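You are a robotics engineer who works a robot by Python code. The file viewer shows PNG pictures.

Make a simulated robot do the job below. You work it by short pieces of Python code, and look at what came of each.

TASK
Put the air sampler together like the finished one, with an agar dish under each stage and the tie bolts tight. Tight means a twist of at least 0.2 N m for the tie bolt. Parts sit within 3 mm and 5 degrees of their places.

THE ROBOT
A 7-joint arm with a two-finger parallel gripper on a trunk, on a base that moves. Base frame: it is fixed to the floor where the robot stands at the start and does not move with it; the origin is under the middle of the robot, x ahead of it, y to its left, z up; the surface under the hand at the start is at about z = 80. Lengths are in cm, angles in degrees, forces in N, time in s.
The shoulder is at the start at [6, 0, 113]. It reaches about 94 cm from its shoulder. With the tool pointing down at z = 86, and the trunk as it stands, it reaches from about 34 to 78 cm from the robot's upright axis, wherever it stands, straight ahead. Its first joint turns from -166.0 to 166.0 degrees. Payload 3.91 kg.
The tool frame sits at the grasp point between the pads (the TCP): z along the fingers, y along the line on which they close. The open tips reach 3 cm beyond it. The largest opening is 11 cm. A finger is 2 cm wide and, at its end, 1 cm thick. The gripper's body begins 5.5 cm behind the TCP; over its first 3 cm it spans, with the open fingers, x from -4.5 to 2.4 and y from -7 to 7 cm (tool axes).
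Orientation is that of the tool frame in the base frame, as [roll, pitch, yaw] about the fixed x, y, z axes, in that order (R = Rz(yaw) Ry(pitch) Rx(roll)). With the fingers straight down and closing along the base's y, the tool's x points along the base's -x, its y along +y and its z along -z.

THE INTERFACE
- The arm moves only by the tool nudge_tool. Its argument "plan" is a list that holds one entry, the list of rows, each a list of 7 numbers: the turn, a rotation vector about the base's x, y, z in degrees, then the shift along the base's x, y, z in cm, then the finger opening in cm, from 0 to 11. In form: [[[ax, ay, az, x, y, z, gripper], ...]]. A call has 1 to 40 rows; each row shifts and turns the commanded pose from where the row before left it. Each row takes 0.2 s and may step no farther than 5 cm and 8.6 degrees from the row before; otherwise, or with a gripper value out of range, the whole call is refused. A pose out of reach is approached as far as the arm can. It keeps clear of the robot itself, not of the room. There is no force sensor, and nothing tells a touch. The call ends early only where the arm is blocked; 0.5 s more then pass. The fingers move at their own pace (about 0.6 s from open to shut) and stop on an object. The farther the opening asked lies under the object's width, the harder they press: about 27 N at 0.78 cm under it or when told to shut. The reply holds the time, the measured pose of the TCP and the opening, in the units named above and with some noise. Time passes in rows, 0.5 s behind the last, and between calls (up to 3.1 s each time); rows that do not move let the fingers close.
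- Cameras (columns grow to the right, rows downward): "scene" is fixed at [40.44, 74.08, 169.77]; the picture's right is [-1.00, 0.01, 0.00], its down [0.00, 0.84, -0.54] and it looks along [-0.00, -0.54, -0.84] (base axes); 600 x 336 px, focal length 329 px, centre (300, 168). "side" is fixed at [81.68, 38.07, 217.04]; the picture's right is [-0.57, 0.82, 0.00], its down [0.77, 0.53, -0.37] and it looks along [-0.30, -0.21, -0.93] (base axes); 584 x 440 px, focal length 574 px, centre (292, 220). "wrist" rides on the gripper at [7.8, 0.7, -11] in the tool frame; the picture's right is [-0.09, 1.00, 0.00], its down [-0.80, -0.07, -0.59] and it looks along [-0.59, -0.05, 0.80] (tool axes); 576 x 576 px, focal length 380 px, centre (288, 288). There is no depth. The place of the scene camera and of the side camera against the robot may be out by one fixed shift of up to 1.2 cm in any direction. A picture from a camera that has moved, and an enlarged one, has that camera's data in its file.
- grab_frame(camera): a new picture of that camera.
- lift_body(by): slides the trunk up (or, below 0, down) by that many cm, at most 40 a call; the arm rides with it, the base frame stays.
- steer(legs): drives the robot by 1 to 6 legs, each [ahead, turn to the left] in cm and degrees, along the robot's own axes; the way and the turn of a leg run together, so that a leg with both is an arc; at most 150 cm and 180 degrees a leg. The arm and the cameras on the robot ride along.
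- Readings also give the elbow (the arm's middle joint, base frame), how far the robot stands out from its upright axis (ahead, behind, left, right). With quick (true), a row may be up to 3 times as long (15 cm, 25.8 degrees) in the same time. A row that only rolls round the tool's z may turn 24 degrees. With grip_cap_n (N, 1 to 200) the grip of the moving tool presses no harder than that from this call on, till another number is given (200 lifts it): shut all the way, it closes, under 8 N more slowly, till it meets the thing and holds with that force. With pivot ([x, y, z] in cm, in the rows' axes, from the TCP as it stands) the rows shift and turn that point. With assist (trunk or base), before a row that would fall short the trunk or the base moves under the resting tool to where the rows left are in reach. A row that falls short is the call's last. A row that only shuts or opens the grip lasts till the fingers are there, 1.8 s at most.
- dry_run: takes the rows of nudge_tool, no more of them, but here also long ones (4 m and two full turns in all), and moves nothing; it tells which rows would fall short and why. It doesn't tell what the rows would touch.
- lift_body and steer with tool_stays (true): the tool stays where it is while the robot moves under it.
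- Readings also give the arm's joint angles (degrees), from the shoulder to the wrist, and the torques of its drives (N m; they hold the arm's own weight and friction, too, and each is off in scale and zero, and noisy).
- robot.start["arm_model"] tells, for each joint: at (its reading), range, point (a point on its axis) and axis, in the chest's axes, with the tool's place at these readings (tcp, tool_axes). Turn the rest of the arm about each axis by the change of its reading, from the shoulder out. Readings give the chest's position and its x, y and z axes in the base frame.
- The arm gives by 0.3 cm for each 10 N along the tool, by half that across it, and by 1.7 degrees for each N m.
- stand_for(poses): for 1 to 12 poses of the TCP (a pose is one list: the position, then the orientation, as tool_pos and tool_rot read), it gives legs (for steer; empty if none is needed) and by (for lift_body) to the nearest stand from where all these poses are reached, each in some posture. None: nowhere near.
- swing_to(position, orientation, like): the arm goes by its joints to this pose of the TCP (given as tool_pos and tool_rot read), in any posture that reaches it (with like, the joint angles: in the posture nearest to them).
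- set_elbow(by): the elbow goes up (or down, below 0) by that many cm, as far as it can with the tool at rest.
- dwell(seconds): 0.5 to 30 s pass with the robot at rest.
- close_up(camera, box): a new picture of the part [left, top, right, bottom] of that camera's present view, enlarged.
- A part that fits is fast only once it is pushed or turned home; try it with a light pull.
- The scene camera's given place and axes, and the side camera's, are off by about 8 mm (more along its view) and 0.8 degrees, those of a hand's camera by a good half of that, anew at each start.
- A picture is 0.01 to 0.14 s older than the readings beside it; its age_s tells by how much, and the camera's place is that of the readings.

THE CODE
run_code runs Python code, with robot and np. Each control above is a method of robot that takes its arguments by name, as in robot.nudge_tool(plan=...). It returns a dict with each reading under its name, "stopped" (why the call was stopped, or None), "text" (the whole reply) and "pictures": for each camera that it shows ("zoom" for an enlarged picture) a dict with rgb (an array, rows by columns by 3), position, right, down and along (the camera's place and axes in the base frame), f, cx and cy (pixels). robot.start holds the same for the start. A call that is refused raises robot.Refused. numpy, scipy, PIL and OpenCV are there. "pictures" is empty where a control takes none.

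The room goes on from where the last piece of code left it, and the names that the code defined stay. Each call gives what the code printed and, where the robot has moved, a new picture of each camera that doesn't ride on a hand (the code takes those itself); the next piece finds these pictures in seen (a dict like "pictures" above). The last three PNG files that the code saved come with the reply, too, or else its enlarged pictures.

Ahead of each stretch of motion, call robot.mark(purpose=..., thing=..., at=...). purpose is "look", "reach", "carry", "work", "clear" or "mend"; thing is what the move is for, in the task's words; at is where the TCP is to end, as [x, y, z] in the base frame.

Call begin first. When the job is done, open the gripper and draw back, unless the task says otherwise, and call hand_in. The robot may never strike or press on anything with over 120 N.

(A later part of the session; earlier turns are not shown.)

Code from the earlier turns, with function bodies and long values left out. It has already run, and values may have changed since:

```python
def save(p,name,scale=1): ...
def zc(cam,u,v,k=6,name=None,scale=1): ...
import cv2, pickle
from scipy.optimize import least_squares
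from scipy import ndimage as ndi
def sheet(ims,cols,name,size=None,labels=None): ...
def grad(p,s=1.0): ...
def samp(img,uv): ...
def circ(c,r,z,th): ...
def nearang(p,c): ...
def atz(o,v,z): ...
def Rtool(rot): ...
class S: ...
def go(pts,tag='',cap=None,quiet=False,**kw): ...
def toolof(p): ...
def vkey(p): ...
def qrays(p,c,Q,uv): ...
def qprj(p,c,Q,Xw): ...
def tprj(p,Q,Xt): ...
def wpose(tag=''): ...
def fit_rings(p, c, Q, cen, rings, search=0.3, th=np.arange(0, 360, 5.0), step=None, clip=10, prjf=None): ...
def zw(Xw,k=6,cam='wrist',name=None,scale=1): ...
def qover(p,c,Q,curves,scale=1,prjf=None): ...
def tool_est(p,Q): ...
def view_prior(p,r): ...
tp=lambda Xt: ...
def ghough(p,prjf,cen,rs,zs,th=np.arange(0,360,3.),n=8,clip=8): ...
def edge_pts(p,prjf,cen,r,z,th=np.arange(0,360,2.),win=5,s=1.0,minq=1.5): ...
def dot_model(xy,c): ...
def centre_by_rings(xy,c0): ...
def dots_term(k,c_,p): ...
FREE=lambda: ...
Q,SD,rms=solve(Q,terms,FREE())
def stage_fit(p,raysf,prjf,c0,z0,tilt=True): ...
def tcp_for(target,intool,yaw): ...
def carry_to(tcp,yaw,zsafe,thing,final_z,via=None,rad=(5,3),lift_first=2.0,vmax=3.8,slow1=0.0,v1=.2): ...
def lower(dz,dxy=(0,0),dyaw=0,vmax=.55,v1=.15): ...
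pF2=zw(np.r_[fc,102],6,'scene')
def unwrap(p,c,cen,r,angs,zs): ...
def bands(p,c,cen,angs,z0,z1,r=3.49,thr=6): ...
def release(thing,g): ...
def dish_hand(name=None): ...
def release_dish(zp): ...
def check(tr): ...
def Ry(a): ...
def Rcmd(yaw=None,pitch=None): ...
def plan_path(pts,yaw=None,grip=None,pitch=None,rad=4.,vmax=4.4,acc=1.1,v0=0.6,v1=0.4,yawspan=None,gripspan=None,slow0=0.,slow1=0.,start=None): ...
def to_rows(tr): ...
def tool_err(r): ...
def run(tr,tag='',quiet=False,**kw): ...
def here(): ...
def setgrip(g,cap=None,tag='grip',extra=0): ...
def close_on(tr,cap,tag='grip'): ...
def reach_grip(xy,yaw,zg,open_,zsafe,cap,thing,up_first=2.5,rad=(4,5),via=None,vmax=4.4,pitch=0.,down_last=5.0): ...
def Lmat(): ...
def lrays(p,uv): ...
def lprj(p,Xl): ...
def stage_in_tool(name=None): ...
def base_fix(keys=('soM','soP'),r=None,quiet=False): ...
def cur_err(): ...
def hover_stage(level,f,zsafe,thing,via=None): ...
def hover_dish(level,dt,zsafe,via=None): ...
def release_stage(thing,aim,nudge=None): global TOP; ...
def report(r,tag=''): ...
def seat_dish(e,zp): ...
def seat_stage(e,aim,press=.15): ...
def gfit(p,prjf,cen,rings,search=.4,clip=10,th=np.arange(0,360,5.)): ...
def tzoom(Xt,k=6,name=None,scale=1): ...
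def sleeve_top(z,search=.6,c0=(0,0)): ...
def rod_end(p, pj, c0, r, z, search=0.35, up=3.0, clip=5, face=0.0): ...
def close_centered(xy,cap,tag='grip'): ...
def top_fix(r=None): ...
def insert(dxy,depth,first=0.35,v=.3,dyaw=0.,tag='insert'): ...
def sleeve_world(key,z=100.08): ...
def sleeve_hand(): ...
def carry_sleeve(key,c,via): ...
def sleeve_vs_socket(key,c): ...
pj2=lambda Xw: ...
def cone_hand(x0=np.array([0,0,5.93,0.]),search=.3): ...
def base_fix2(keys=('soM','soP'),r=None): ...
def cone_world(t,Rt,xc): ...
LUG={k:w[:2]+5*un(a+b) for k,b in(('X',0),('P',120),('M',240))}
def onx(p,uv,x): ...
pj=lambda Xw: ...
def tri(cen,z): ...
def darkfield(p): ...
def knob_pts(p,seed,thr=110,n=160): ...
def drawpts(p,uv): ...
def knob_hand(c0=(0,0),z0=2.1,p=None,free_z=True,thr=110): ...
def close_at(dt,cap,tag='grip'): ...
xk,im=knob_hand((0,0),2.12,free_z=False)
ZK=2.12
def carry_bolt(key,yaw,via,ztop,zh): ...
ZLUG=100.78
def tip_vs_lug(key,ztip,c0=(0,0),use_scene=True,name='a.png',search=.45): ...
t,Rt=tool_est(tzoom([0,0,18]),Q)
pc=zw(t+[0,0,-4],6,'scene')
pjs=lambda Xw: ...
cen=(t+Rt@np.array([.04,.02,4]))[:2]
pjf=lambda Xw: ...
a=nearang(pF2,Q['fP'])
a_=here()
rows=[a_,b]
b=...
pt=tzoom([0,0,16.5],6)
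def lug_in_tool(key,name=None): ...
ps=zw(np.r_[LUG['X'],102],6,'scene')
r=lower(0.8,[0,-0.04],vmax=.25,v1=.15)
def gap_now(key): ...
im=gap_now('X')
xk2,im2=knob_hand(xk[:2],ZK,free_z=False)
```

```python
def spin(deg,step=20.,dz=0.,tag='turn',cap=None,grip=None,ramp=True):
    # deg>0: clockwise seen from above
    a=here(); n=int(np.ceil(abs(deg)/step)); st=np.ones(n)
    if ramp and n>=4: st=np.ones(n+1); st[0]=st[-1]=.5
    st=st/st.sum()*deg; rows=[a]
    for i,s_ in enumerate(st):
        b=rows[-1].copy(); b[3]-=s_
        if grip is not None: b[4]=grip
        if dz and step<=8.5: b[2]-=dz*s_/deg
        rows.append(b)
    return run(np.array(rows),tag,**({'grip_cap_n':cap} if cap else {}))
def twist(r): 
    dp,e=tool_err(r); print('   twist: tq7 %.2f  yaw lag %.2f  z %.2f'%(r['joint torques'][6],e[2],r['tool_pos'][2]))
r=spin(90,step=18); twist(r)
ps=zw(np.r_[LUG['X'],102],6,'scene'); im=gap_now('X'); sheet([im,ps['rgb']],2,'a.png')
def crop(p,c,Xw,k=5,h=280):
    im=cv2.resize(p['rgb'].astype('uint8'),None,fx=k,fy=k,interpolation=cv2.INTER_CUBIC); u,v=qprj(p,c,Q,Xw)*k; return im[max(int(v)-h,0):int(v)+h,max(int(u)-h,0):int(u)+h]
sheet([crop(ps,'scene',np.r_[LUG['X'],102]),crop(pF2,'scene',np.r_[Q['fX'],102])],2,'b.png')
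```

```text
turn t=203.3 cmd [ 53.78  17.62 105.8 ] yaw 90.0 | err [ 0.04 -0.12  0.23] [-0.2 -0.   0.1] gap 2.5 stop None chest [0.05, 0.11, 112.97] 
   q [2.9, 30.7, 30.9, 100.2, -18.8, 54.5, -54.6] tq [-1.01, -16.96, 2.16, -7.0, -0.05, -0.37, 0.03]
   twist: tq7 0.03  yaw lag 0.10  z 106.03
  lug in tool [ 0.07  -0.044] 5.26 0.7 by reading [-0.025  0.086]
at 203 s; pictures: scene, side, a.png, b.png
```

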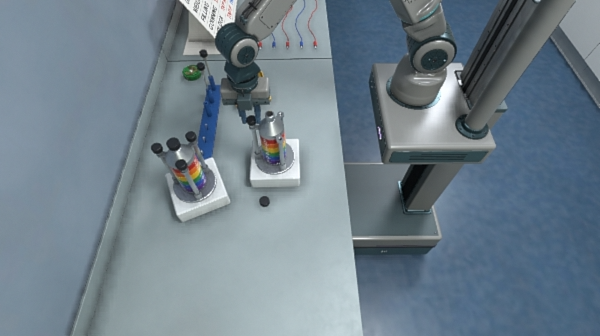

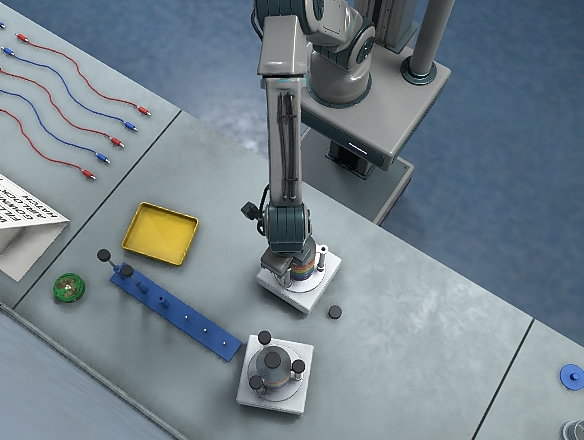

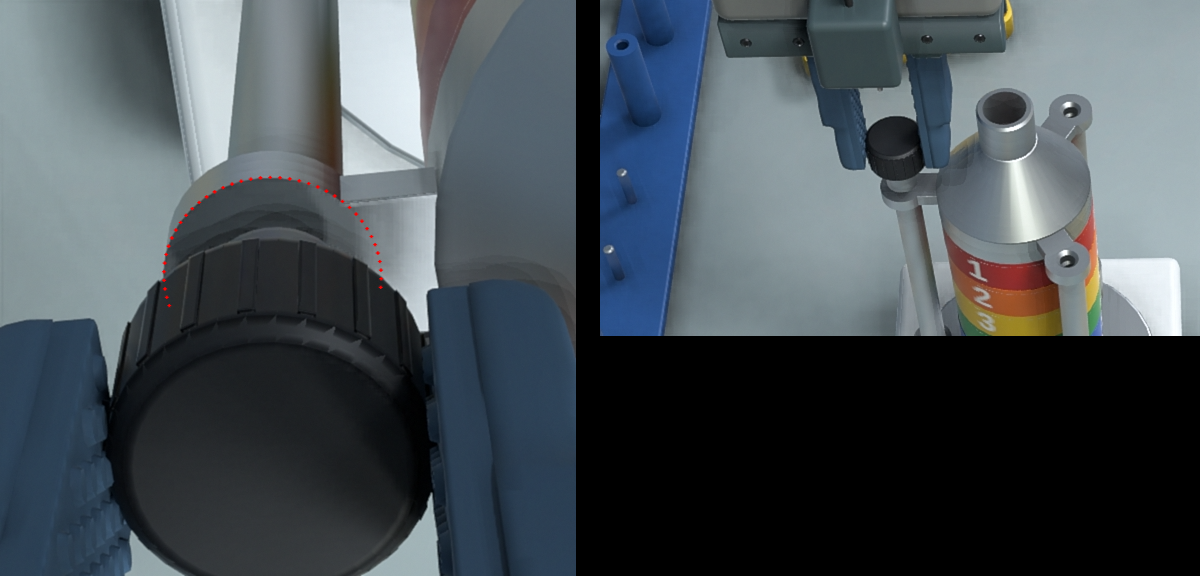

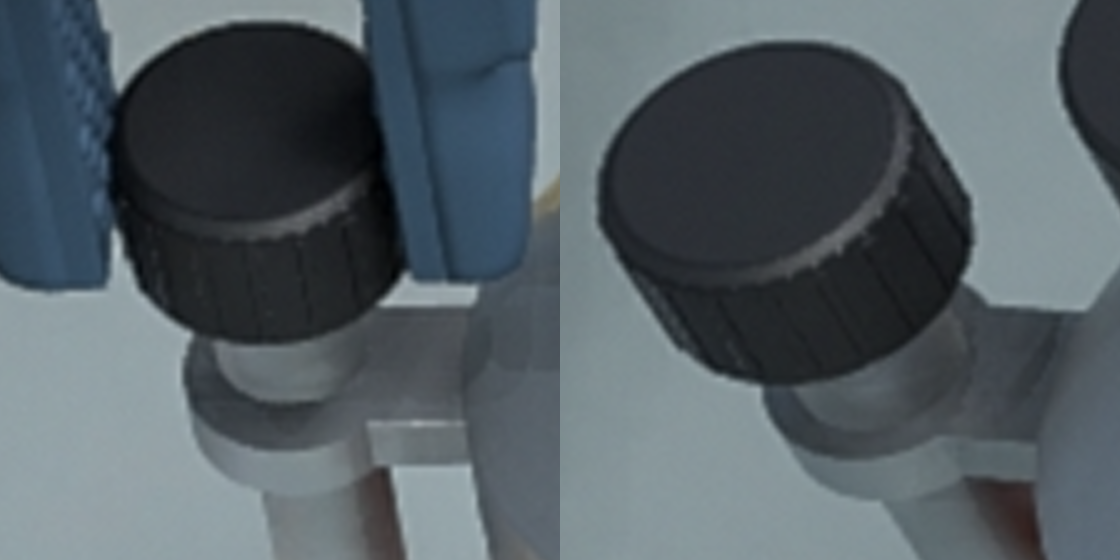

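```python
def zscan(p,cen,r,zs,th,pol=0,c='scene'):
    gx,gy=grad(p,1.0); out=[]
    for z in zs:
        uv=qprj(p,c,Q,circ(cen,r,z,th)); t=qprj(p,c,Q,circ(cen,r,z,th+.5))-uv; t/=np.linalg.norm(t,axis=1)[:,None]
        g=samp(gx,uv)*t[:,1:2]-samp(gy,uv)*t[:,0:1]; out.append(np.abs(g.mean(1).mean()))
    out=np.array(out); i=out.argmax(); return round(float(zs[i]),2),round(float(out[i]),1)
def gap_scene(cen,p=None):
    p=p or zw(np.r_[cen,102],6,'scene'); a=nearang(p,cen); th=a+np.arange(-40,41,4.)
    kz=zscan(p,cen,1.3,np.arange(101.9,103.6,.02),th); lz=zscan(p,cen,1.0,np.arange(100.5,101.1,.02),th); lz2=zscan(p,cen,1.0,np.arange(99.9,100.45,.02),th)
    print('  knob low',kz,'lug top',lz,'lug low',lz2,'diff %.2f'%(kz[0]-lz[0])); return kz[0]-lz[0]
gap_scene(LUG['X'],ps)
for k in('fX','fP','fM'): gap_scene(Q[k],pF2)
```

```text
knob low (102.68, 21.7) lug top (100.86, 13.7) lug low (100.24, 5.4) diff 1.82
  knob low (102.4, 14.5) lug top (100.82, 6.5) lug low (100.22, 3.2) diff 1.58
  knob low (102.4, 15.6) lug top (100.88, 15.0) lug low (100.26, 4.1) diff 1.52
  knob low (102.44, 17.4) lug top (100.92, 13.8) lug low (100.26, 5.8) diff 1.52
at 203 s; pictures: none, as the robot has not moved
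```

```python
def stroke(deg,feed=0.,step=20.,dxy=(0,0),tag='turn',cap=None):
    a=here(); rows=[a]; n=int(np.ceil(deg/step))
    if feed or np.any(dxy):
        b=a.copy(); b[3]-=8.; b[2]-=feed; b[:2]+=dxy; rows.append(b); deg-=8; n=int(np.ceil(deg/step))
    st=np.ones(n+1); st[-1]=.5; st[0]=.7; st=st/st.sum()*deg
    for s_ in st: b=rows[-1].copy(); b[3]-=s_; rows.append(b)
    r=run(np.array(rows),tag,**({'grip_cap_n':cap} if cap else {})); twist(r); return r
r=stroke(180,feed=.15,dxy=(-0.04,0))
ps=zw(np.r_[LUG['X'],102],6,'scene'); gap_scene(LUG['X'],ps); im=gap_now('X'); sheet([im,crop(ps,'scene',np.r_[LUG['X'],102])],2,'a.png')
```

```text
turn t=206.1 cmd [ 53.74  17.62 105.65] yaw -90.0 | err [-0.07 -0.18  0.31] [ 0.1 -0.1 -0.1] gap 2.5 stop None chest [0.07, 0.11, 112.98] 
   q [-28.6, 27.7, -11.1, 100.7, 6.5, 52.0, 104.8] tq [-1.32, -15.15, -0.14, -4.77, 0.02, 0.17, -0.05]
   twist: tq7 -0.05  yaw lag -0.10  z 105.96
  knob low (102.62, 19.5) lug top (100.86, 14.1) lug low (100.24, 5.2) diff 1.76
  lug in tool [0.017 0.051] 5.2 0.76 by reading [0.057 0.055]
at 206 s; pictures: scene, side, a.png
```

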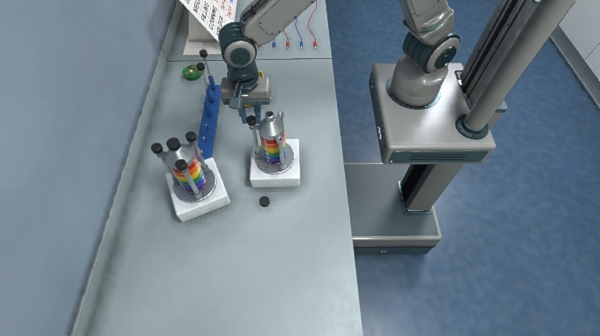

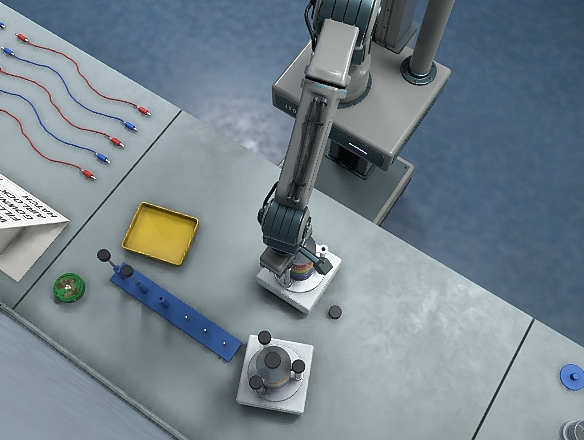

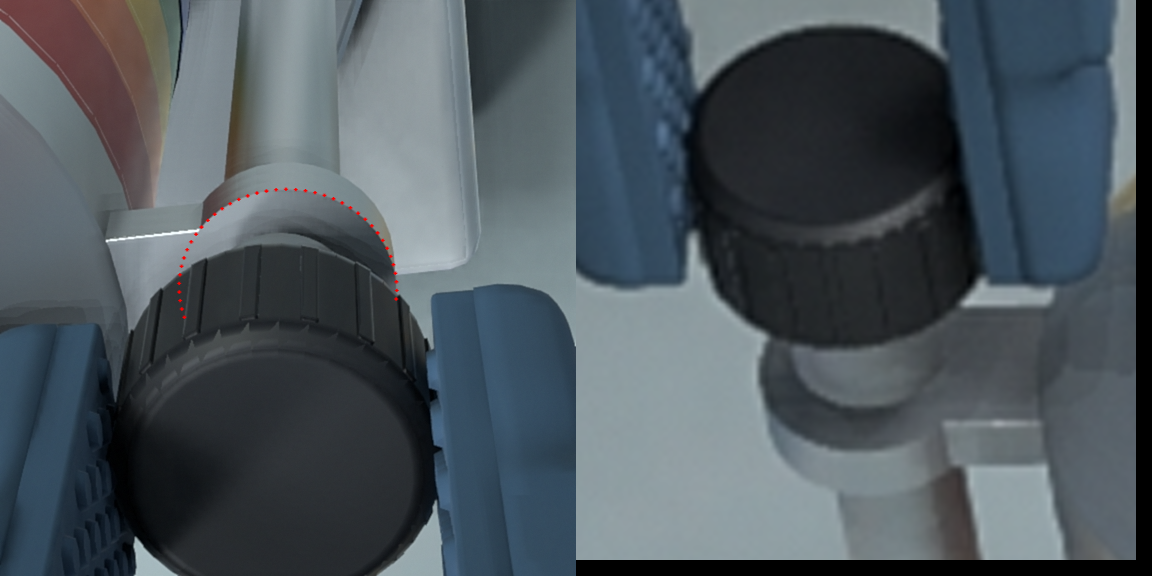

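```python
print([l for l in r['text'].split('\n') if 'allow' in l])
def rewind(deg,open_=3.5,up=0.15,cap=20,dxy=(0,0),pre=0.):
    a=here(); rows=[a]
    if pre:
        n=int(np.ceil(pre/20))
        for i in range(n): b=rows[-1].copy(); b[3]-=pre/n; rows.append(b)
        rows.append(rows[-1].copy())
    b=rows[-1].copy(); b[4]=open_; rows.append(b)
    b=b.copy(); b[2]+=up; b[:2]+=dxy; b[3]+=8; rows.append(b)
    n=int(np.ceil((deg-8)/23.5)); st=np.ones(n+1); st[-1]=.4; st[0]=.7; st=st/st.sum()*(deg-8)
    for s_ in st: b=rows[-1].copy(); b[3]+=s_; rows.append(b)
    return np.array(rows)
tr=rewind(360,pre=60); print(len(tr)); assert check(tr)
r=run(tr,'rewound'); print([l for l in r['text'].split('\n') if 'allow' in l])
xk2,im2=knob_hand((0,0),r['tool_pos'][2]-103.9,free_z=False); im=gap_now('X'); ps=zw(np.r_[LUG['X'],102],6,'scene'); sheet([im,im2,ps['rgb']],2,'a.png')
```

```text
["joints allow a turn about the tool's z of: [110.0, -330.0]"]
23
dry: every row is in reach
rewound t=211.0 cmd [ 53.74  17.62 105.8 ] yaw 210.0 | err [-0.14 -0.13  0.12] [-0.04 -0.14  0.2 ] gap 3.5 stop None chest [0.09, 0.12, 112.95] 
   q [20.4, 40.5, 58.1, 100.7, -39.1, 61.4, -158.7] tq [-0.65, -17.45, 5.37, -5.85, 0.01, -0.1, 0.07]
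["joints allow a turn about the tool's z of: [360.0, -30.0]"]
  knob [0.064 0.006 2.02 ] n 89 res 0.009
  lug in tool [0.328 0.097] 5.14 0.79 by reading [0.115 0.045]
at 211 s; pictures: scene, side, a.png
```

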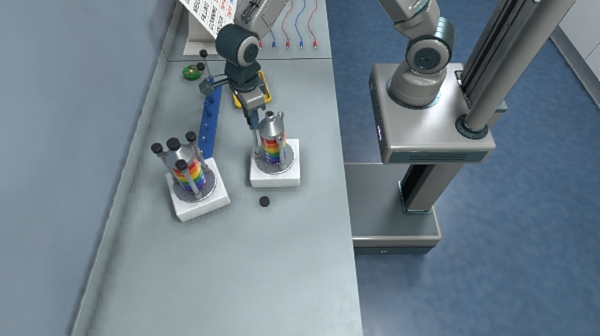

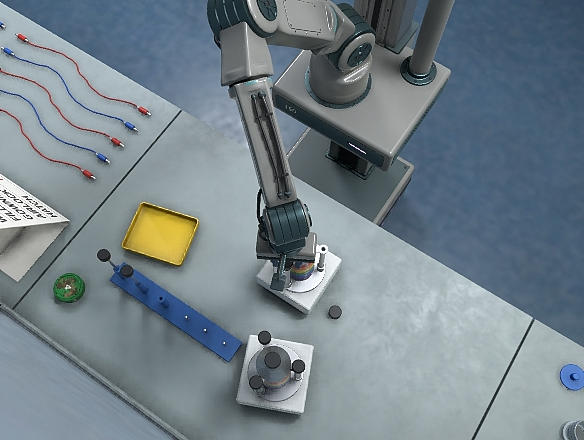

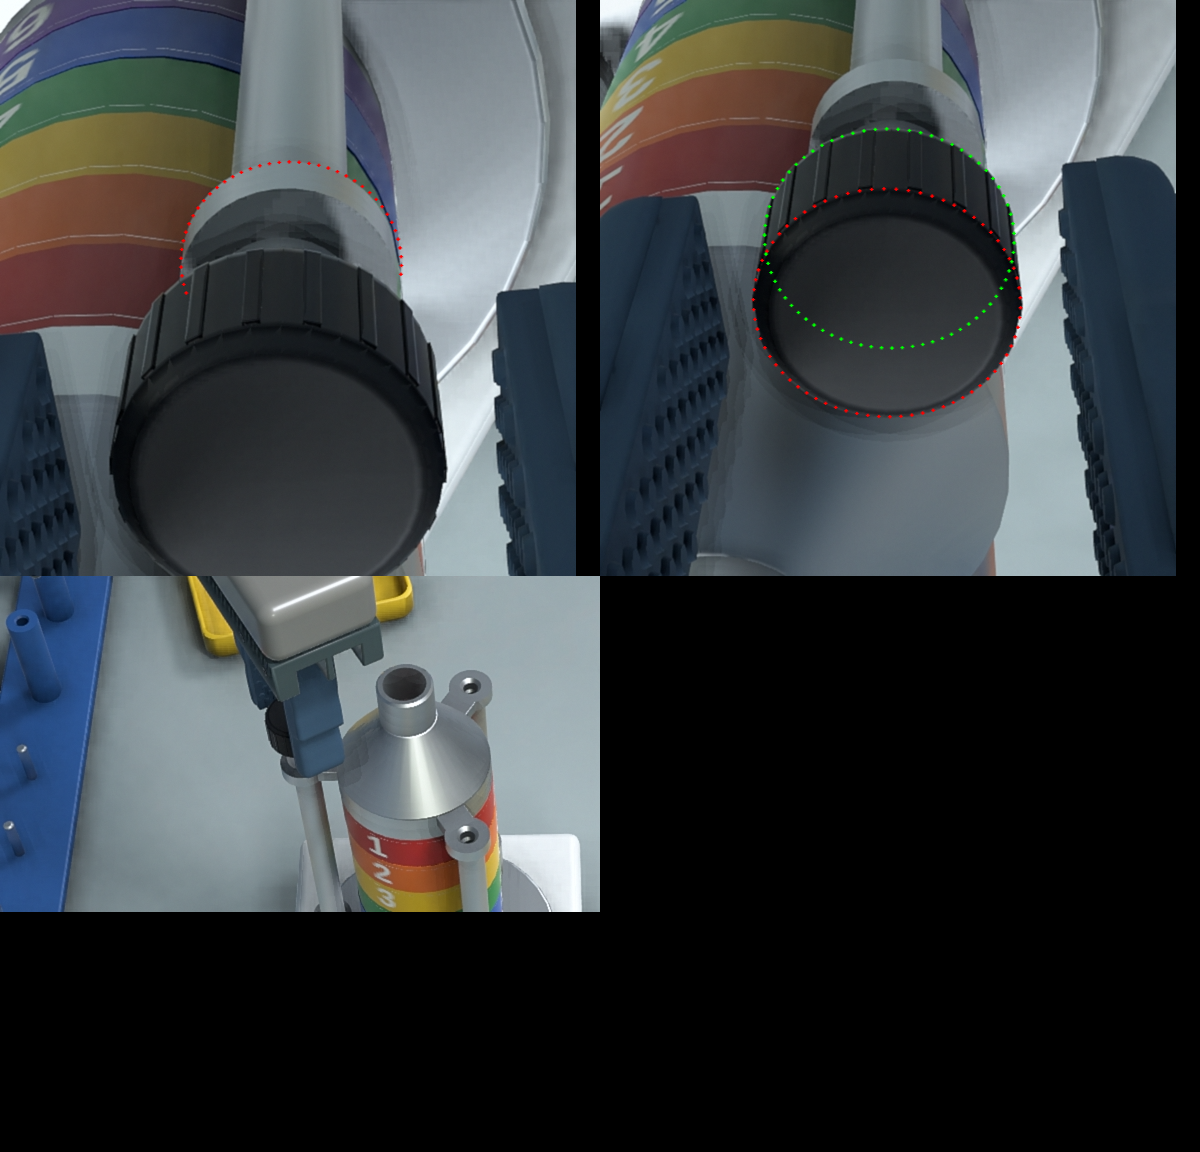

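```python
def grip_stroke(deg,cap=10,feed=0.05,dxy=(0,0),step=21.,tag='turn'):
    a=here(); rows=[a]
    if np.any(dxy): b=a.copy(); b[:2]+=dxy; rows.append(b)
    b=rows[-1].copy(); b[4]=0; rows.append(b)
    b=b.copy(); b[3]-=8.; b[2]-=feed; rows.append(b); deg-=8
    n=int(np.ceil(deg/step)); st=np.ones(n+1); st[-1]=.5; st[0]=.7; st=st/st.sum()*deg
    for s_ in st: b=rows[-1].copy(); b[3]-=s_; rows.append(b)
    r=run(np.array(rows),tag,grip_cap_n=cap); twist(r); return r
r=grip_stroke(300,cap=10,feed=.08,dxy=(0.03,0.02))
ps=zw(np.r_[LUG['X'],102],6,'scene'); gap_scene(LUG['X'],ps); sheet([ps['rgb'],crop(ps,'scene',np.r_[LUG['X'],102])],2,'a.png')
```

```text
turn t=216.4 cmd [ 53.77  17.64 105.72] yaw -90.0 | err [-0.11 -0.18  0.03] [-0.1  0.1 -0.5] gap 2.51 stop None chest [0.0, 0.07, 112.87] 
   q [-28.3, 28.0, -10.6, 100.4, 6.2, 52.3, 105.5] tq [-0.03, -19.88, -0.67, -9.61, 0.1, -0.48, -0.01]
   twist: tq7 -0.01  yaw lag -0.50  z 105.75
  knob low (102.52, 18.0) lug top (100.86, 15.0) lug low (100.24, 5.2) diff 1.66
at 216 s; pictures: scene, side, a.png
```

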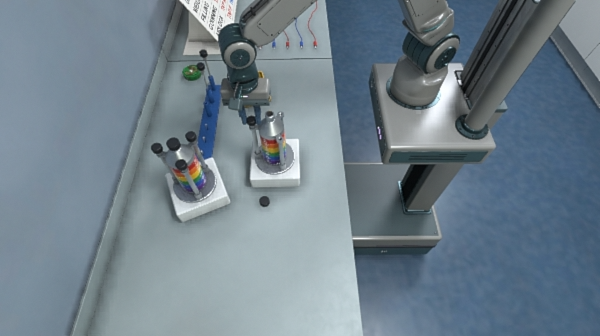

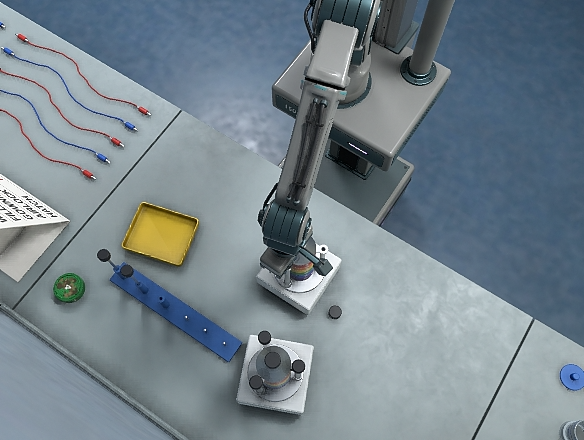

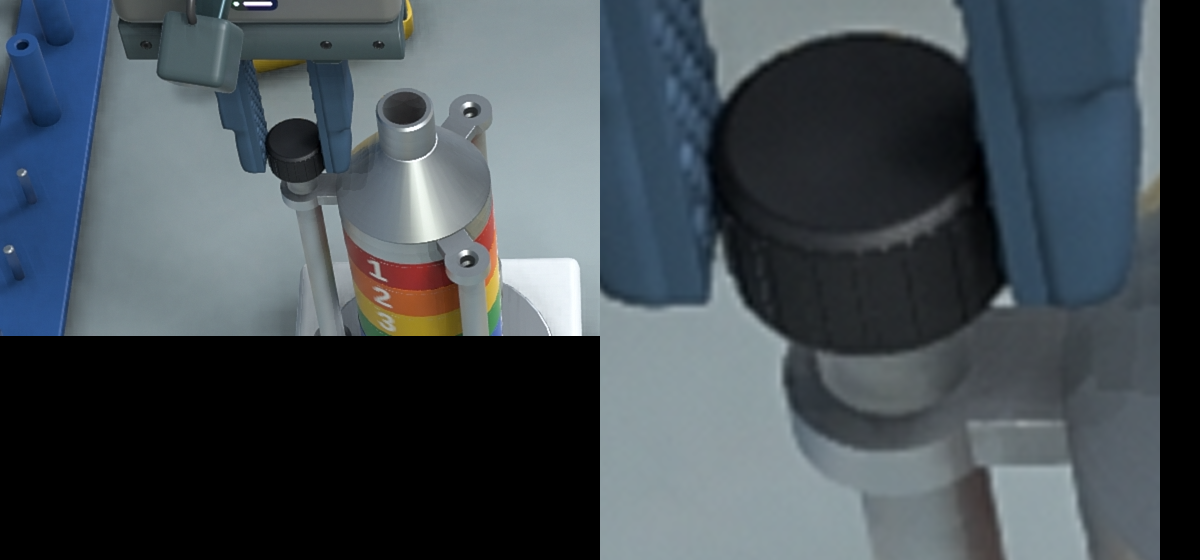

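```python
tr=rewind(360,pre=60,up=0.08); assert check(tr)
r=run(tr,'rewound')
xk2,im2=knob_hand((0,0),r['tool_pos'][2]-103.8,free_z=False)
dxy=(Rcmd()@np.r_[xk2[:2],0])[:2]; print(dxy); assert np.linalg.norm(dxy)<.3
r=grip_stroke(300,cap=10,feed=.1,dxy=dxy*.5)
ps=zw(np.r_[LUG['X'],102],6,'scene'); gap_scene(LUG['X'],ps); sheet([ps['rgb'],crop(ps,'scene',np.r_[LUG['X'],102])],2,'a.png')
```

```text
dry: every row is in reach
rewound t=221.4 cmd [ 53.77  17.64 105.8 ] yaw 210.0 | err [ 0.12 -0.09  0.15] [-0.26 -0.15  0.3 ] gap 3.51 stop None chest [0.02, 0.06, 112.89] 
   q [20.5, 40.9, 58.5, 100.3, -39.7, 61.8, -158.6] tq [-0.69, -17.26, 5.43, -6.14, 0.06, -0.04, 0.07]
  knob [-0.132 -0.128  2.15 ] n 122 res 0.011
[-0.178  0.045]
turn t=226.6 cmd [ 53.68  17.66 105.7 ] yaw -90.0 | err [ 0.05 -0.06  0.13] [ 0.1 -0.1 -0.2] gap 2.51 stop None chest [0.01, 0.03, 112.89] 
   q [-28.9, 27.9, -11.5, 100.6, 6.9, 52.0, 104.6] tq [-1.77, -18.24, 0.49, -7.53, 0.24, -0.07, -0.07]
   twist: tq7 -0.07  yaw lag -0.20  z 105.83
  knob low (102.42, 17.1) lug top (100.86, 15.1) lug low (100.24, 5.2) diff 1.56
at 227 s; pictures: scene, side, a.png
```

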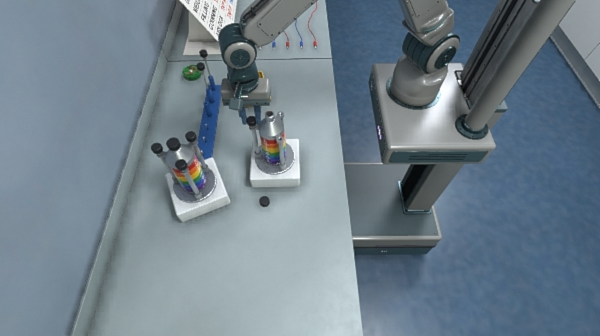

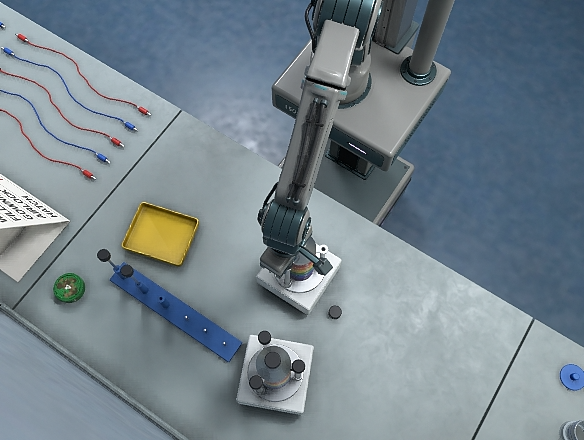

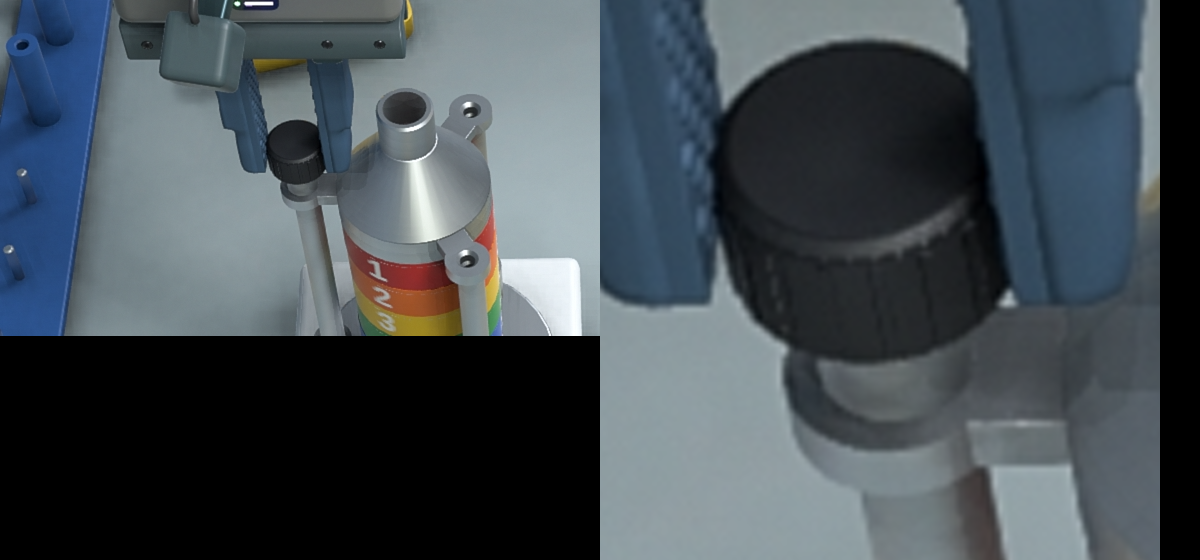

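```python
def ribs(zk_,c=(0,0)):
    p=tzoom([1.3,0,zk_+.65],6); A=np.arange(-50,50.01,.25); zs=zk_+np.linspace(.25,1.05,12)
    Xt=np.stack([c[0]+1.32*np.cos(np.radians(A))[None]*np.ones((12,1)),c[1]+1.32*np.sin(np.radians(A))[None]*np.ones((12,1)),zs[:,None]*np.ones((1,len(A)))],-1)
    s=samp(p['rgb'].astype(np.float32),tprj(p,Q,Xt)).mean((0,2)); s=s-ndi.gaussian_filter1d(s,12); return s,p
def ribshift(a,b):
    sh=np.arange(-40,41); c=[np.dot(a[60:-60],np.roll(b,-k)[60:-60]) for k in sh]; i=int(np.argmax(c)); return sh[i]*.25,round(c[i]/np.sqrt((a[60:-60]**2).sum()*(b[60:-60]**2).sum()),2)
zk_=S.last['tool_pos'][2]-103.7; r0,p0=ribs(zk_); ims=[p0['rgb']]
for i in range(3):
    r=spin(32,step=16,ramp=False); twist(r); r1,p1=ribs(zk_); print('   rib shift',ribshift(r0,r1)); r0=r1; ims.append(p1['rgb'])
    if abs(r['joint torques'][6])>.12: break
ps=zw(np.r_[LUG['X'],102],6,'scene'); gap_scene(LUG['X'],ps); sheet(ims+[ps['rgb']],3,'a.png',400)
```

```text
turn t=227.4 cmd [ 53.68  17.66 105.7 ] yaw -122.0 | err [ 0.06 -0.04  0.12] [-0.2   0.24  0.1 ] gap 2.51 stop None chest [0.01, 0.03, 112.85] 
   q [-33.2, 28.6, -17.1, 100.3, 10.1, 52.8, 133.8] tq [-1.99, -18.93, -0.48, -8.65, 0.45, -0.28, 0.06]
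   twist: tq7 0.06  yaw lag 0.10  z 105.82
   rib shift (np.float64(-0.25), np.float32(0.97))
turn t=228.4 cmd [ 53.68  17.66 105.7 ] yaw -154.0 | err [ 0.07 -0.03  0.12] [-0.27  0.09 -0.3 ] gap 2.51 stop None chest [0.03, 0.04, 112.85] 
   q [-38.9, 29.6, -24.7, 100.3, 14.6, 53.5, 162.4] tq [-1.98, -19.57, -1.02, -8.25, 0.46, -0.12, 0.09]
   twist: tq7 0.09  yaw lag -0.30  z 105.82
   rib shift (np.float64(-0.25), np.float32(1.0))
turn t=229.3 cmd [ 53.68  17.66 105.7 ] yaw -186.0 | err [ 0.06 -0.04  0.14] [-0.09  0.11 -0.1 ] gap 2.51 stop None chest [0.11, -0.0, 113.14] 
   q [-62.4, 43.1, -61.5, 100.5, 42.2, 63.1, 172.7] tq [-1.55, -16.44, -4.86, -5.76, 0.12, -0.05, 0.06]
   twist: tq7 0.06  yaw lag -0.10  z 105.84
   rib shift (np.float64(-0.75), np.float32(1.1))
  knob low (102.38, 4.3) lug top (100.84, 11.8) lug low (100.24, 4.2) diff 1.54
at 229 s; pictures: scene, side, a.png
```

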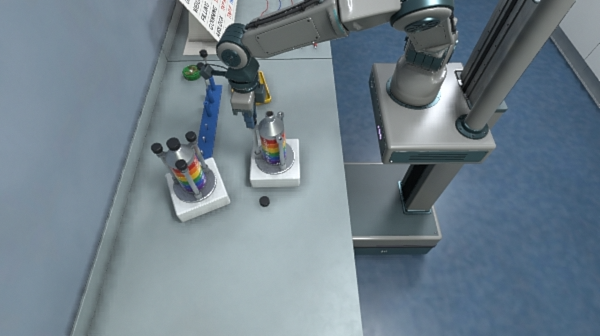

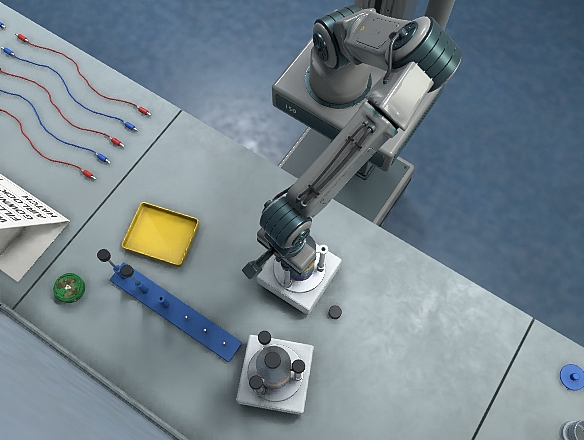

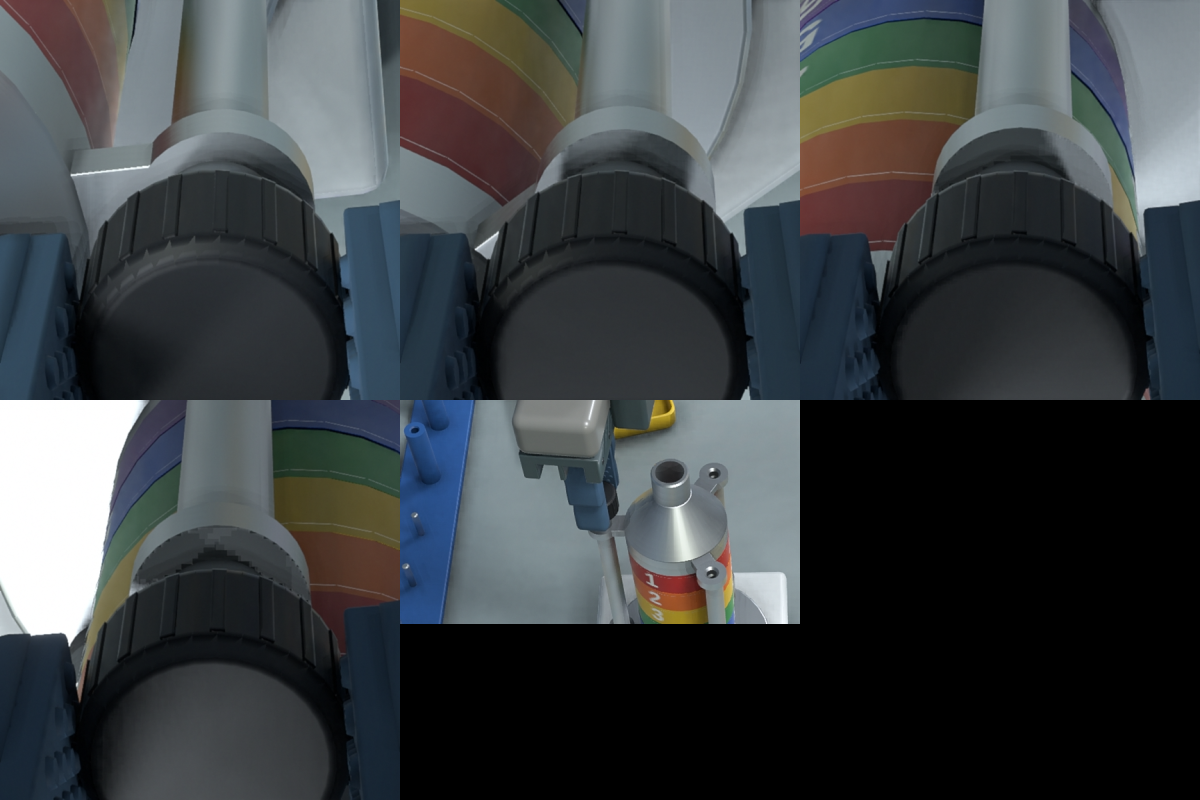

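```python
tr=rewind(276,up=0.06); assert check(tr)
r=run(tr,'rewound')
xk2,im2=knob_hand((0,0),r['tool_pos'][2]-103.68,free_z=False)
dxy=(Rcmd()@np.r_[xk2[:2],0])[:2]; print(dxy); assert np.linalg.norm(dxy)<.3
a=here(); b=a.copy(); b[:2]+=dxy*.6; c_=b.copy(); c_[4]=0
r=run(np.array([a,b,c_]),'grip',grip_cap_n=20); twist(r)
zk_=S.last['tool_pos'][2]-103.68; r0,p0=ribs(zk_); ims=[p0['rgb']]
ps=zw(np.r_[LUG['X'],102],6,'scene'); gap_scene(LUG['X'],ps)
for i in range(5):
    r=spin(22,step=11,ramp=False); twist(r); r1,p1=ribs(zk_); print('   rib shift',ribshift(r0,r1)); r0=r1; ims.append(p1['rgb'])
    if abs(r['joint torques'][6])>.15: break
ps2=zw(np.r_[LUG['X'],102],6,'scene'); sheet([ps['rgb'],ps2['rgb']],2,'a.png')
```

```text
dry: every row is in reach
rewound t=233.0 cmd [ 53.68  17.66 105.76] yaw 90.0 | err [-0.06 -0.22  0.18] [-0.1 -0.3  0.1] gap 3.52 stop None chest [-0.01, 0.04, 112.94] 
   q [-20.0, 27.5, 0.3, 100.7, -0.4, 51.7, -69.6] tq [-0.12, -18.01, 0.27, -6.6, -0.11, -0.08, 0.0]
  knob [-0.015 -0.058  2.256] n 164 res 0.012
[0.058 0.015]
grip t=234.3 cmd [ 53.72  17.67 105.76] yaw 90.0 | err [-0.05 -0.25  0.16] [-0.1 -0.3  0.1] gap 2.5 stop None chest [-0.01, 0.02, 112.94] 
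   q [-20.0, 27.5, 0.3, 100.7, -0.4, 51.7, -69.6] tq [-0.76, -18.15, 0.36, -7.03, 0.03, -0.01, -0.02]
   twist: tq7 -0.02  yaw lag 0.10  z 105.92
  knob low (102.4, 18.2) lug top (100.82, 12.8) lug low (100.16, 3.6) diff 1.58
turn t=235.3 cmd [ 53.72  17.67 105.76] yaw 68.0 | err [ 0.03 -0.15  0.01] [-0.13 -0.05 -0.3 ] gap 2.5 stop None chest [0.03, 0.02, 112.94] 
   q [-23.5, 27.6, -4.3, 100.7, 2.3, 51.7, -49.5] tq [-1.6, -18.14, 0.05, -5.83, 0.24, 0.41, 0.08]
   twist: tq7 0.08  yaw lag -0.30  z 105.77
   rib shift (np.float64(-0.25), np.float32(0.96))
turn t=236.0 cmd [ 53.72  17.67 105.76] yaw 46.0 | err [ 0.04 -0.15  0.  ] [-0.21 -0.07 -0.1 ] gap 2.5 stop None chest [0.06, 0.01, 112.87] 
   q [-28.3, 27.8, -10.6, 100.6, 6.1, 52.0, -30.7] tq [-1.65, -19.53, -0.34, -6.57, 0.29, 0.46, 0.0]
   twist: tq7 0.00  yaw lag -0.10  z 105.76
   rib shift (np.float64(0.0), np.float32(0.99))
turn t=236.7 cmd [ 53.72  17.67 105.76] yaw 24.0 | err [ 0.04 -0.16  0.  ] [-0.18 -0.08 -0.1 ] gap 2.5 stop None chest [0.04, -0.01, 112.88] 
   q [-31.8, 28.3, -15.2, 100.6, 8.8, 52.3, -10.9] tq [-2.17, -17.6, 0.15, -6.27, 0.49, 0.44, -0.02]
   twist: tq7 -0.02  yaw lag -0.10  z 105.76
   rib shift (np.float64(-0.25), np.float32(0.97))
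turn t=237.4 cmd [ 53.72  17.67 105.76] yaw 2.0 | err [ 0.05 -0.16 -0.01] [-0.1 -0.  -0.1] gap 2.5 stop None chest [0.06, -0.02, 112.88] 
   q [-35.3, 28.8, -19.8, 100.5, 11.6, 52.7, 8.9] tq [-2.81, -18.48, 0.04, -6.85, 0.63, 0.61, 0.01]
   twist: tq7 0.01  yaw lag -0.10  z 105.75
   rib shift (np.float64(0.0), np.float32(0.97))
turn t=238.3 cmd [ 53.72  17.67 105.76] yaw -20.0 | err [ 0.04 -0.18 -0.01] [-0.13 -0.06 -0.4 ] gap 2.5 stop None chest [0.06, -0.01, 112.88] 
   q [-38.7, 29.4, -24.4, 100.6, 14.6, 53.0, 28.6] tq [-2.05, -19.4, -0.66, -6.63, 0.57, 0.48, 0.07]
   twist: tq7 0.07  yaw lag -0.40  z 105.75
   rib shift (np.float64(-0.25), np.float32(0.97))
at 238 s; pictures: scene, side, a.png
```

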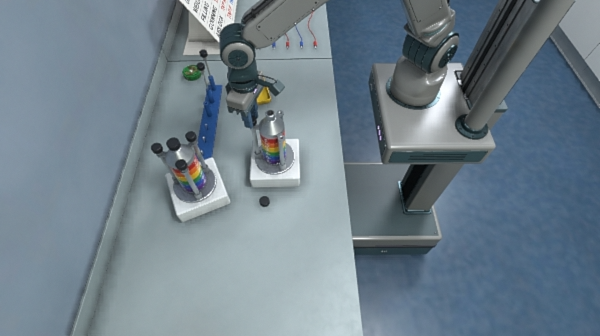

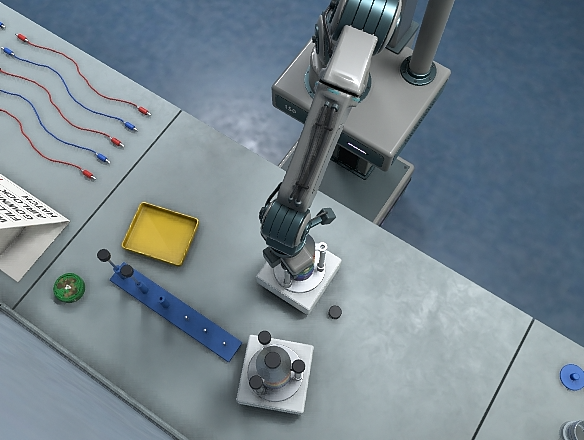

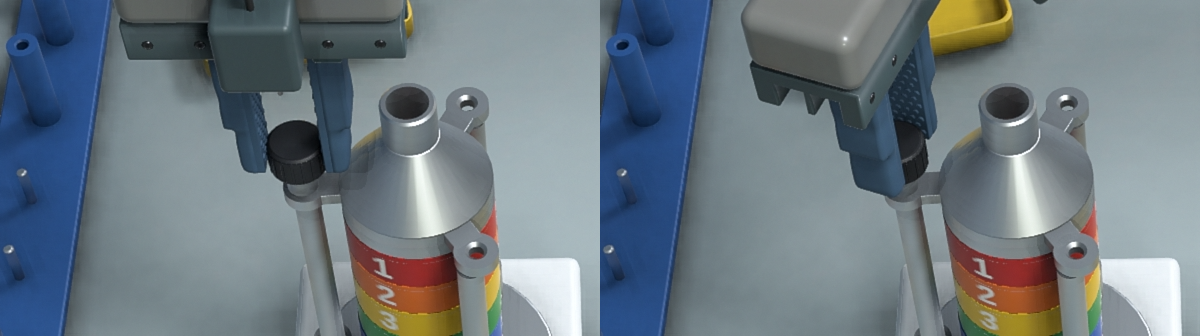

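```python
ps=zw(np.r_[Q['cb'],99],6,'scene'); pd=zw(np.r_[Q['cb'],99],6,'side'); p=wpose()
save(ps,'a.png',2); save(pd,'b.png',2); save(p,'c.png',2)
```

```text
cam-implied tool [ 53.79  17.57 105.91] err [ 0.07 -0.09  0.15] [-0.13 -0.11 -0.43]
at 238 s; pictures: a.png, b.png, c.png
```

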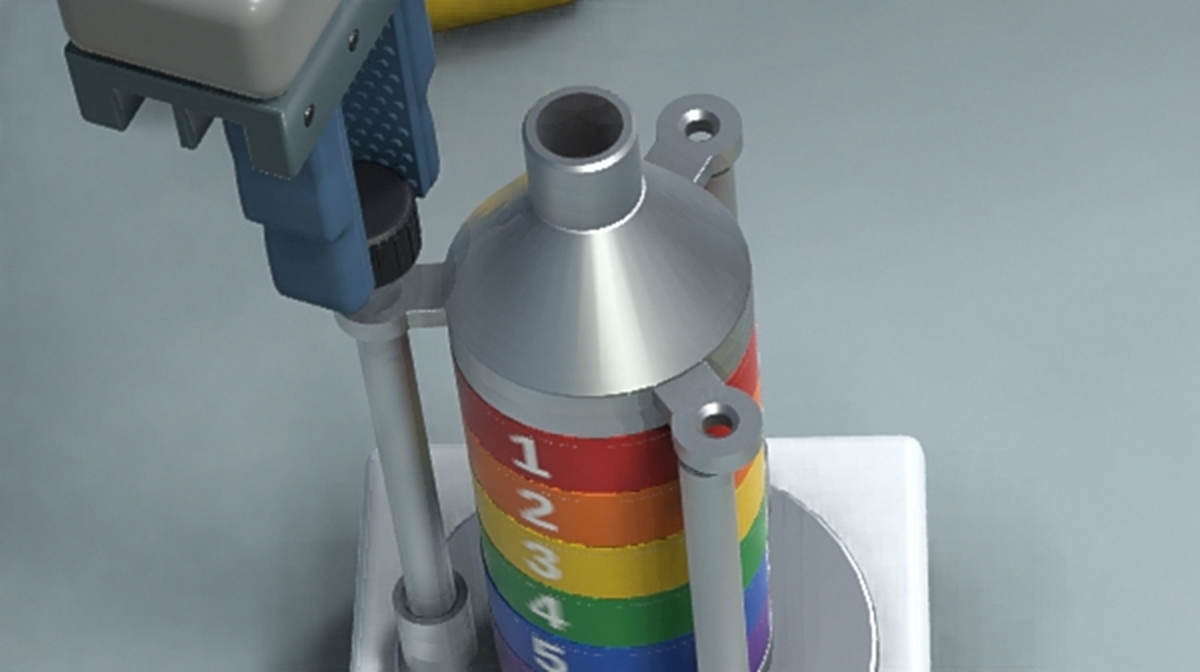

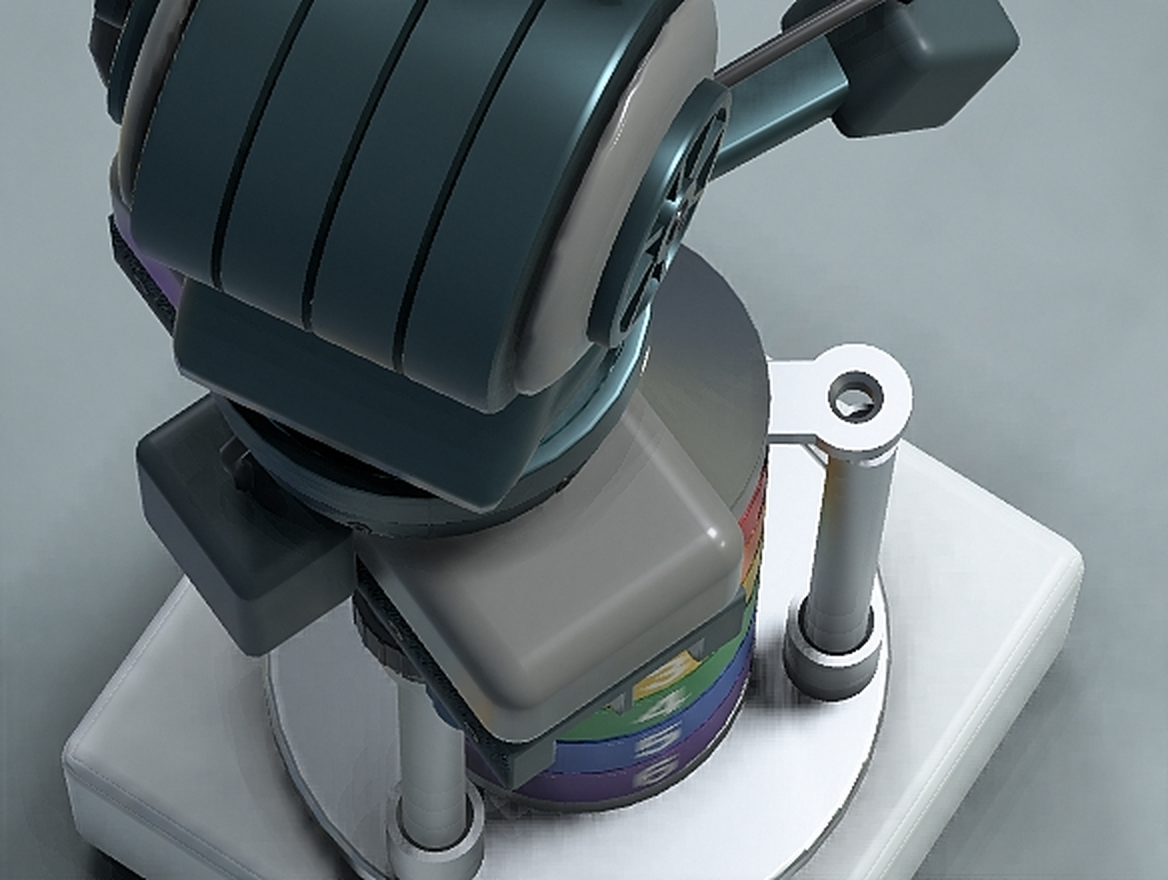

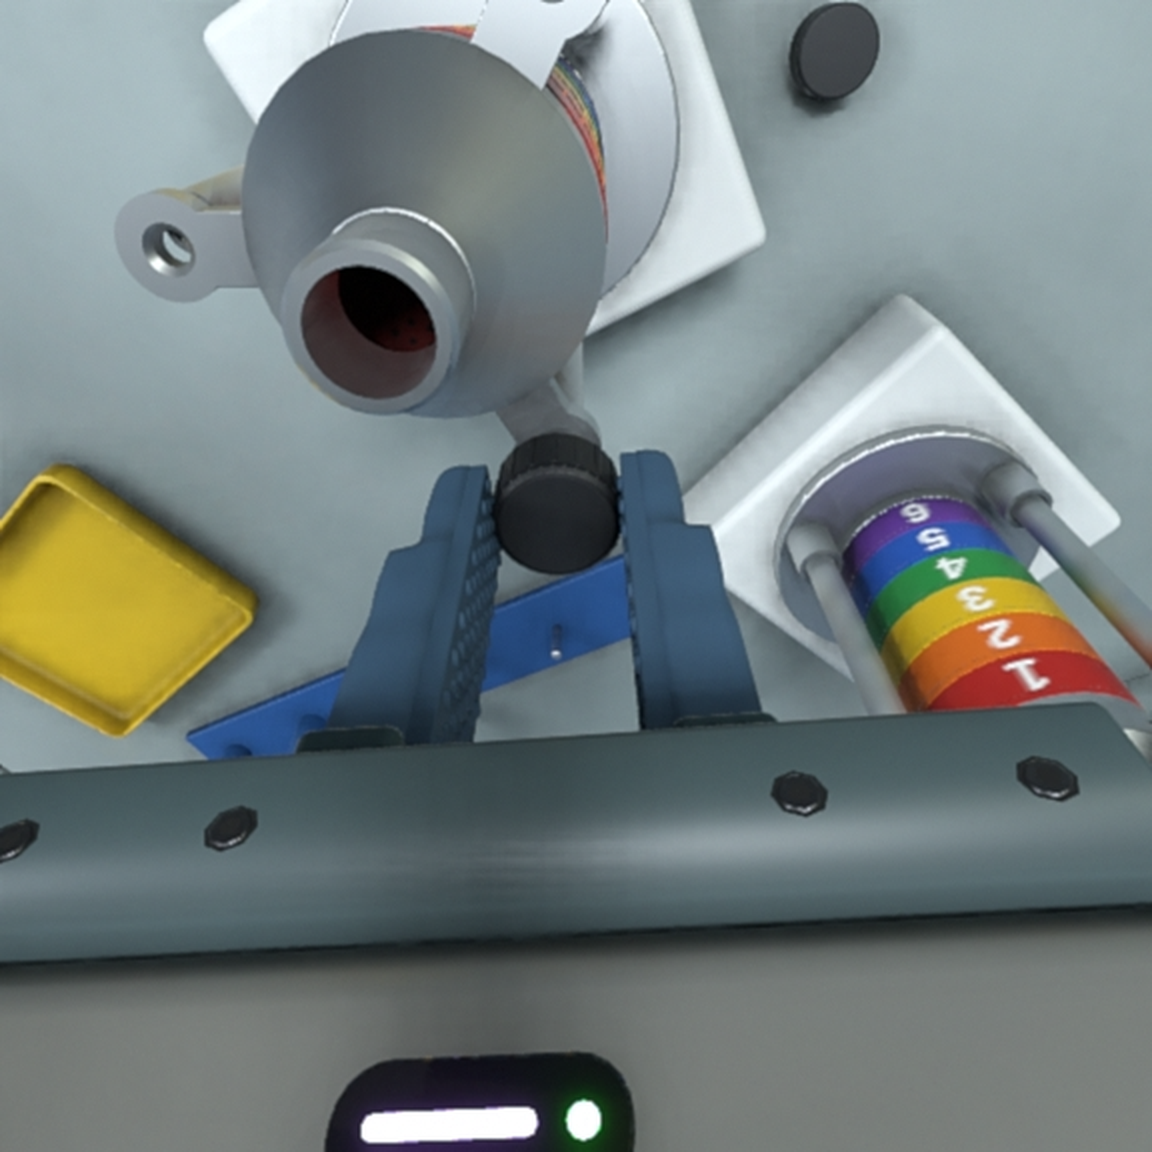

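```python
k=vkey(p); Q[k]=view_prior(p,S.last)
def tri(obs_,x0):
    s=least_squares(lambda x:np.concatenate([(qprj(p_,c,Q,x)-np.array(uv))/(p_['f']/np.linalg.norm(p_['position']-x0)) for p_,c,uv in obs_]),x0); return s.x,np.abs(s.fun).max()
def ringuv(p_,c,uv,z,rings,search=.15):
    o,v=qrays(p_,c,Q,np.array(uv,float)); c0=atz(o,v,z); xy,sc=fit_rings(p_,c,Q,c0,[(r_,z) for r_ in rings],search=search); return qprj(p_,c,Q,np.r_[xy,z])
pwM=zc('wrist',84,123,6); pwN=zc('wrist',185,163,4)
LP=tri([(ps,'scene',ringuv(ps,'scene',(717/2,416/2),101,[.5,1.])),(pd,'side',ringuv(pd,'side',(856/2,397/2),101,[.5,1.]))],np.r_[LUG['P'],101])
LM=tri([(ps,'scene',ringuv(ps,'scene',(700/2,122/2),101,[.5,1.])),(pwM,'wrist',ringuv(pwM,'wrist',(288,288),101,[.5]))],np.r_[LUG['M'],101])
NK=tri([(ps,'scene',ringuv(ps,'scene',(580/2,125/2),106,[.95])),(pwN,'wrist',ringuv(pwN,'wrist',(288,296),106,[.95],.3))],np.r_[Q['cb'],106])
print(LP,LP[0][:2]-Q['soP']); print(LM,LM[0][:2]-Q['soM']); print(NK,NK[0][:2]-Q['cb'])
print(bands(ps,'scene',Q['cb'],np.arange(60,100,2.),92,101.5))
print(bands(pc if False else ps,'scene',Q['cb'],np.arange(145,165,2.),92,101.5))
```

```text
(array([ 45.847,  21.23 , 100.724]), np.float64(0.01681903130121143)) [-0.291 -0.471]
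(array([ 46.495,  12.688, 100.854]), np.float64(0.02173563938827149)) [ 0.201 -0.355]
(array([ 48.655,  17.142, 105.786]), np.float64(0.006220472976590814)) [-0.06  -0.275]
[(93.58, 10.1), (95.18, 1.3), (95.66, 5.1), (97.56, 2.3), (97.72, 7.7), (98.04, 1.4), (99.76, 13.2), (101.14, 3.1), (101.32, 2.0)]
[(93.08, 1.4), (93.44, 6.8), (95.52, 4.4), (95.84, 4.3), (97.76, 4.6), (98.34, 1.8), (98.54, 1.3), (98.66, 1.2), (98.82, 2.2), (98.98, 2.9), (99.08, 3.3), (99.3, 1.6), (99.58, 4.9), (100.94, 2.0), (101.14, 2.6)]
at 238 s; pictures: 750_zoom.png, 751_zoom.png
```

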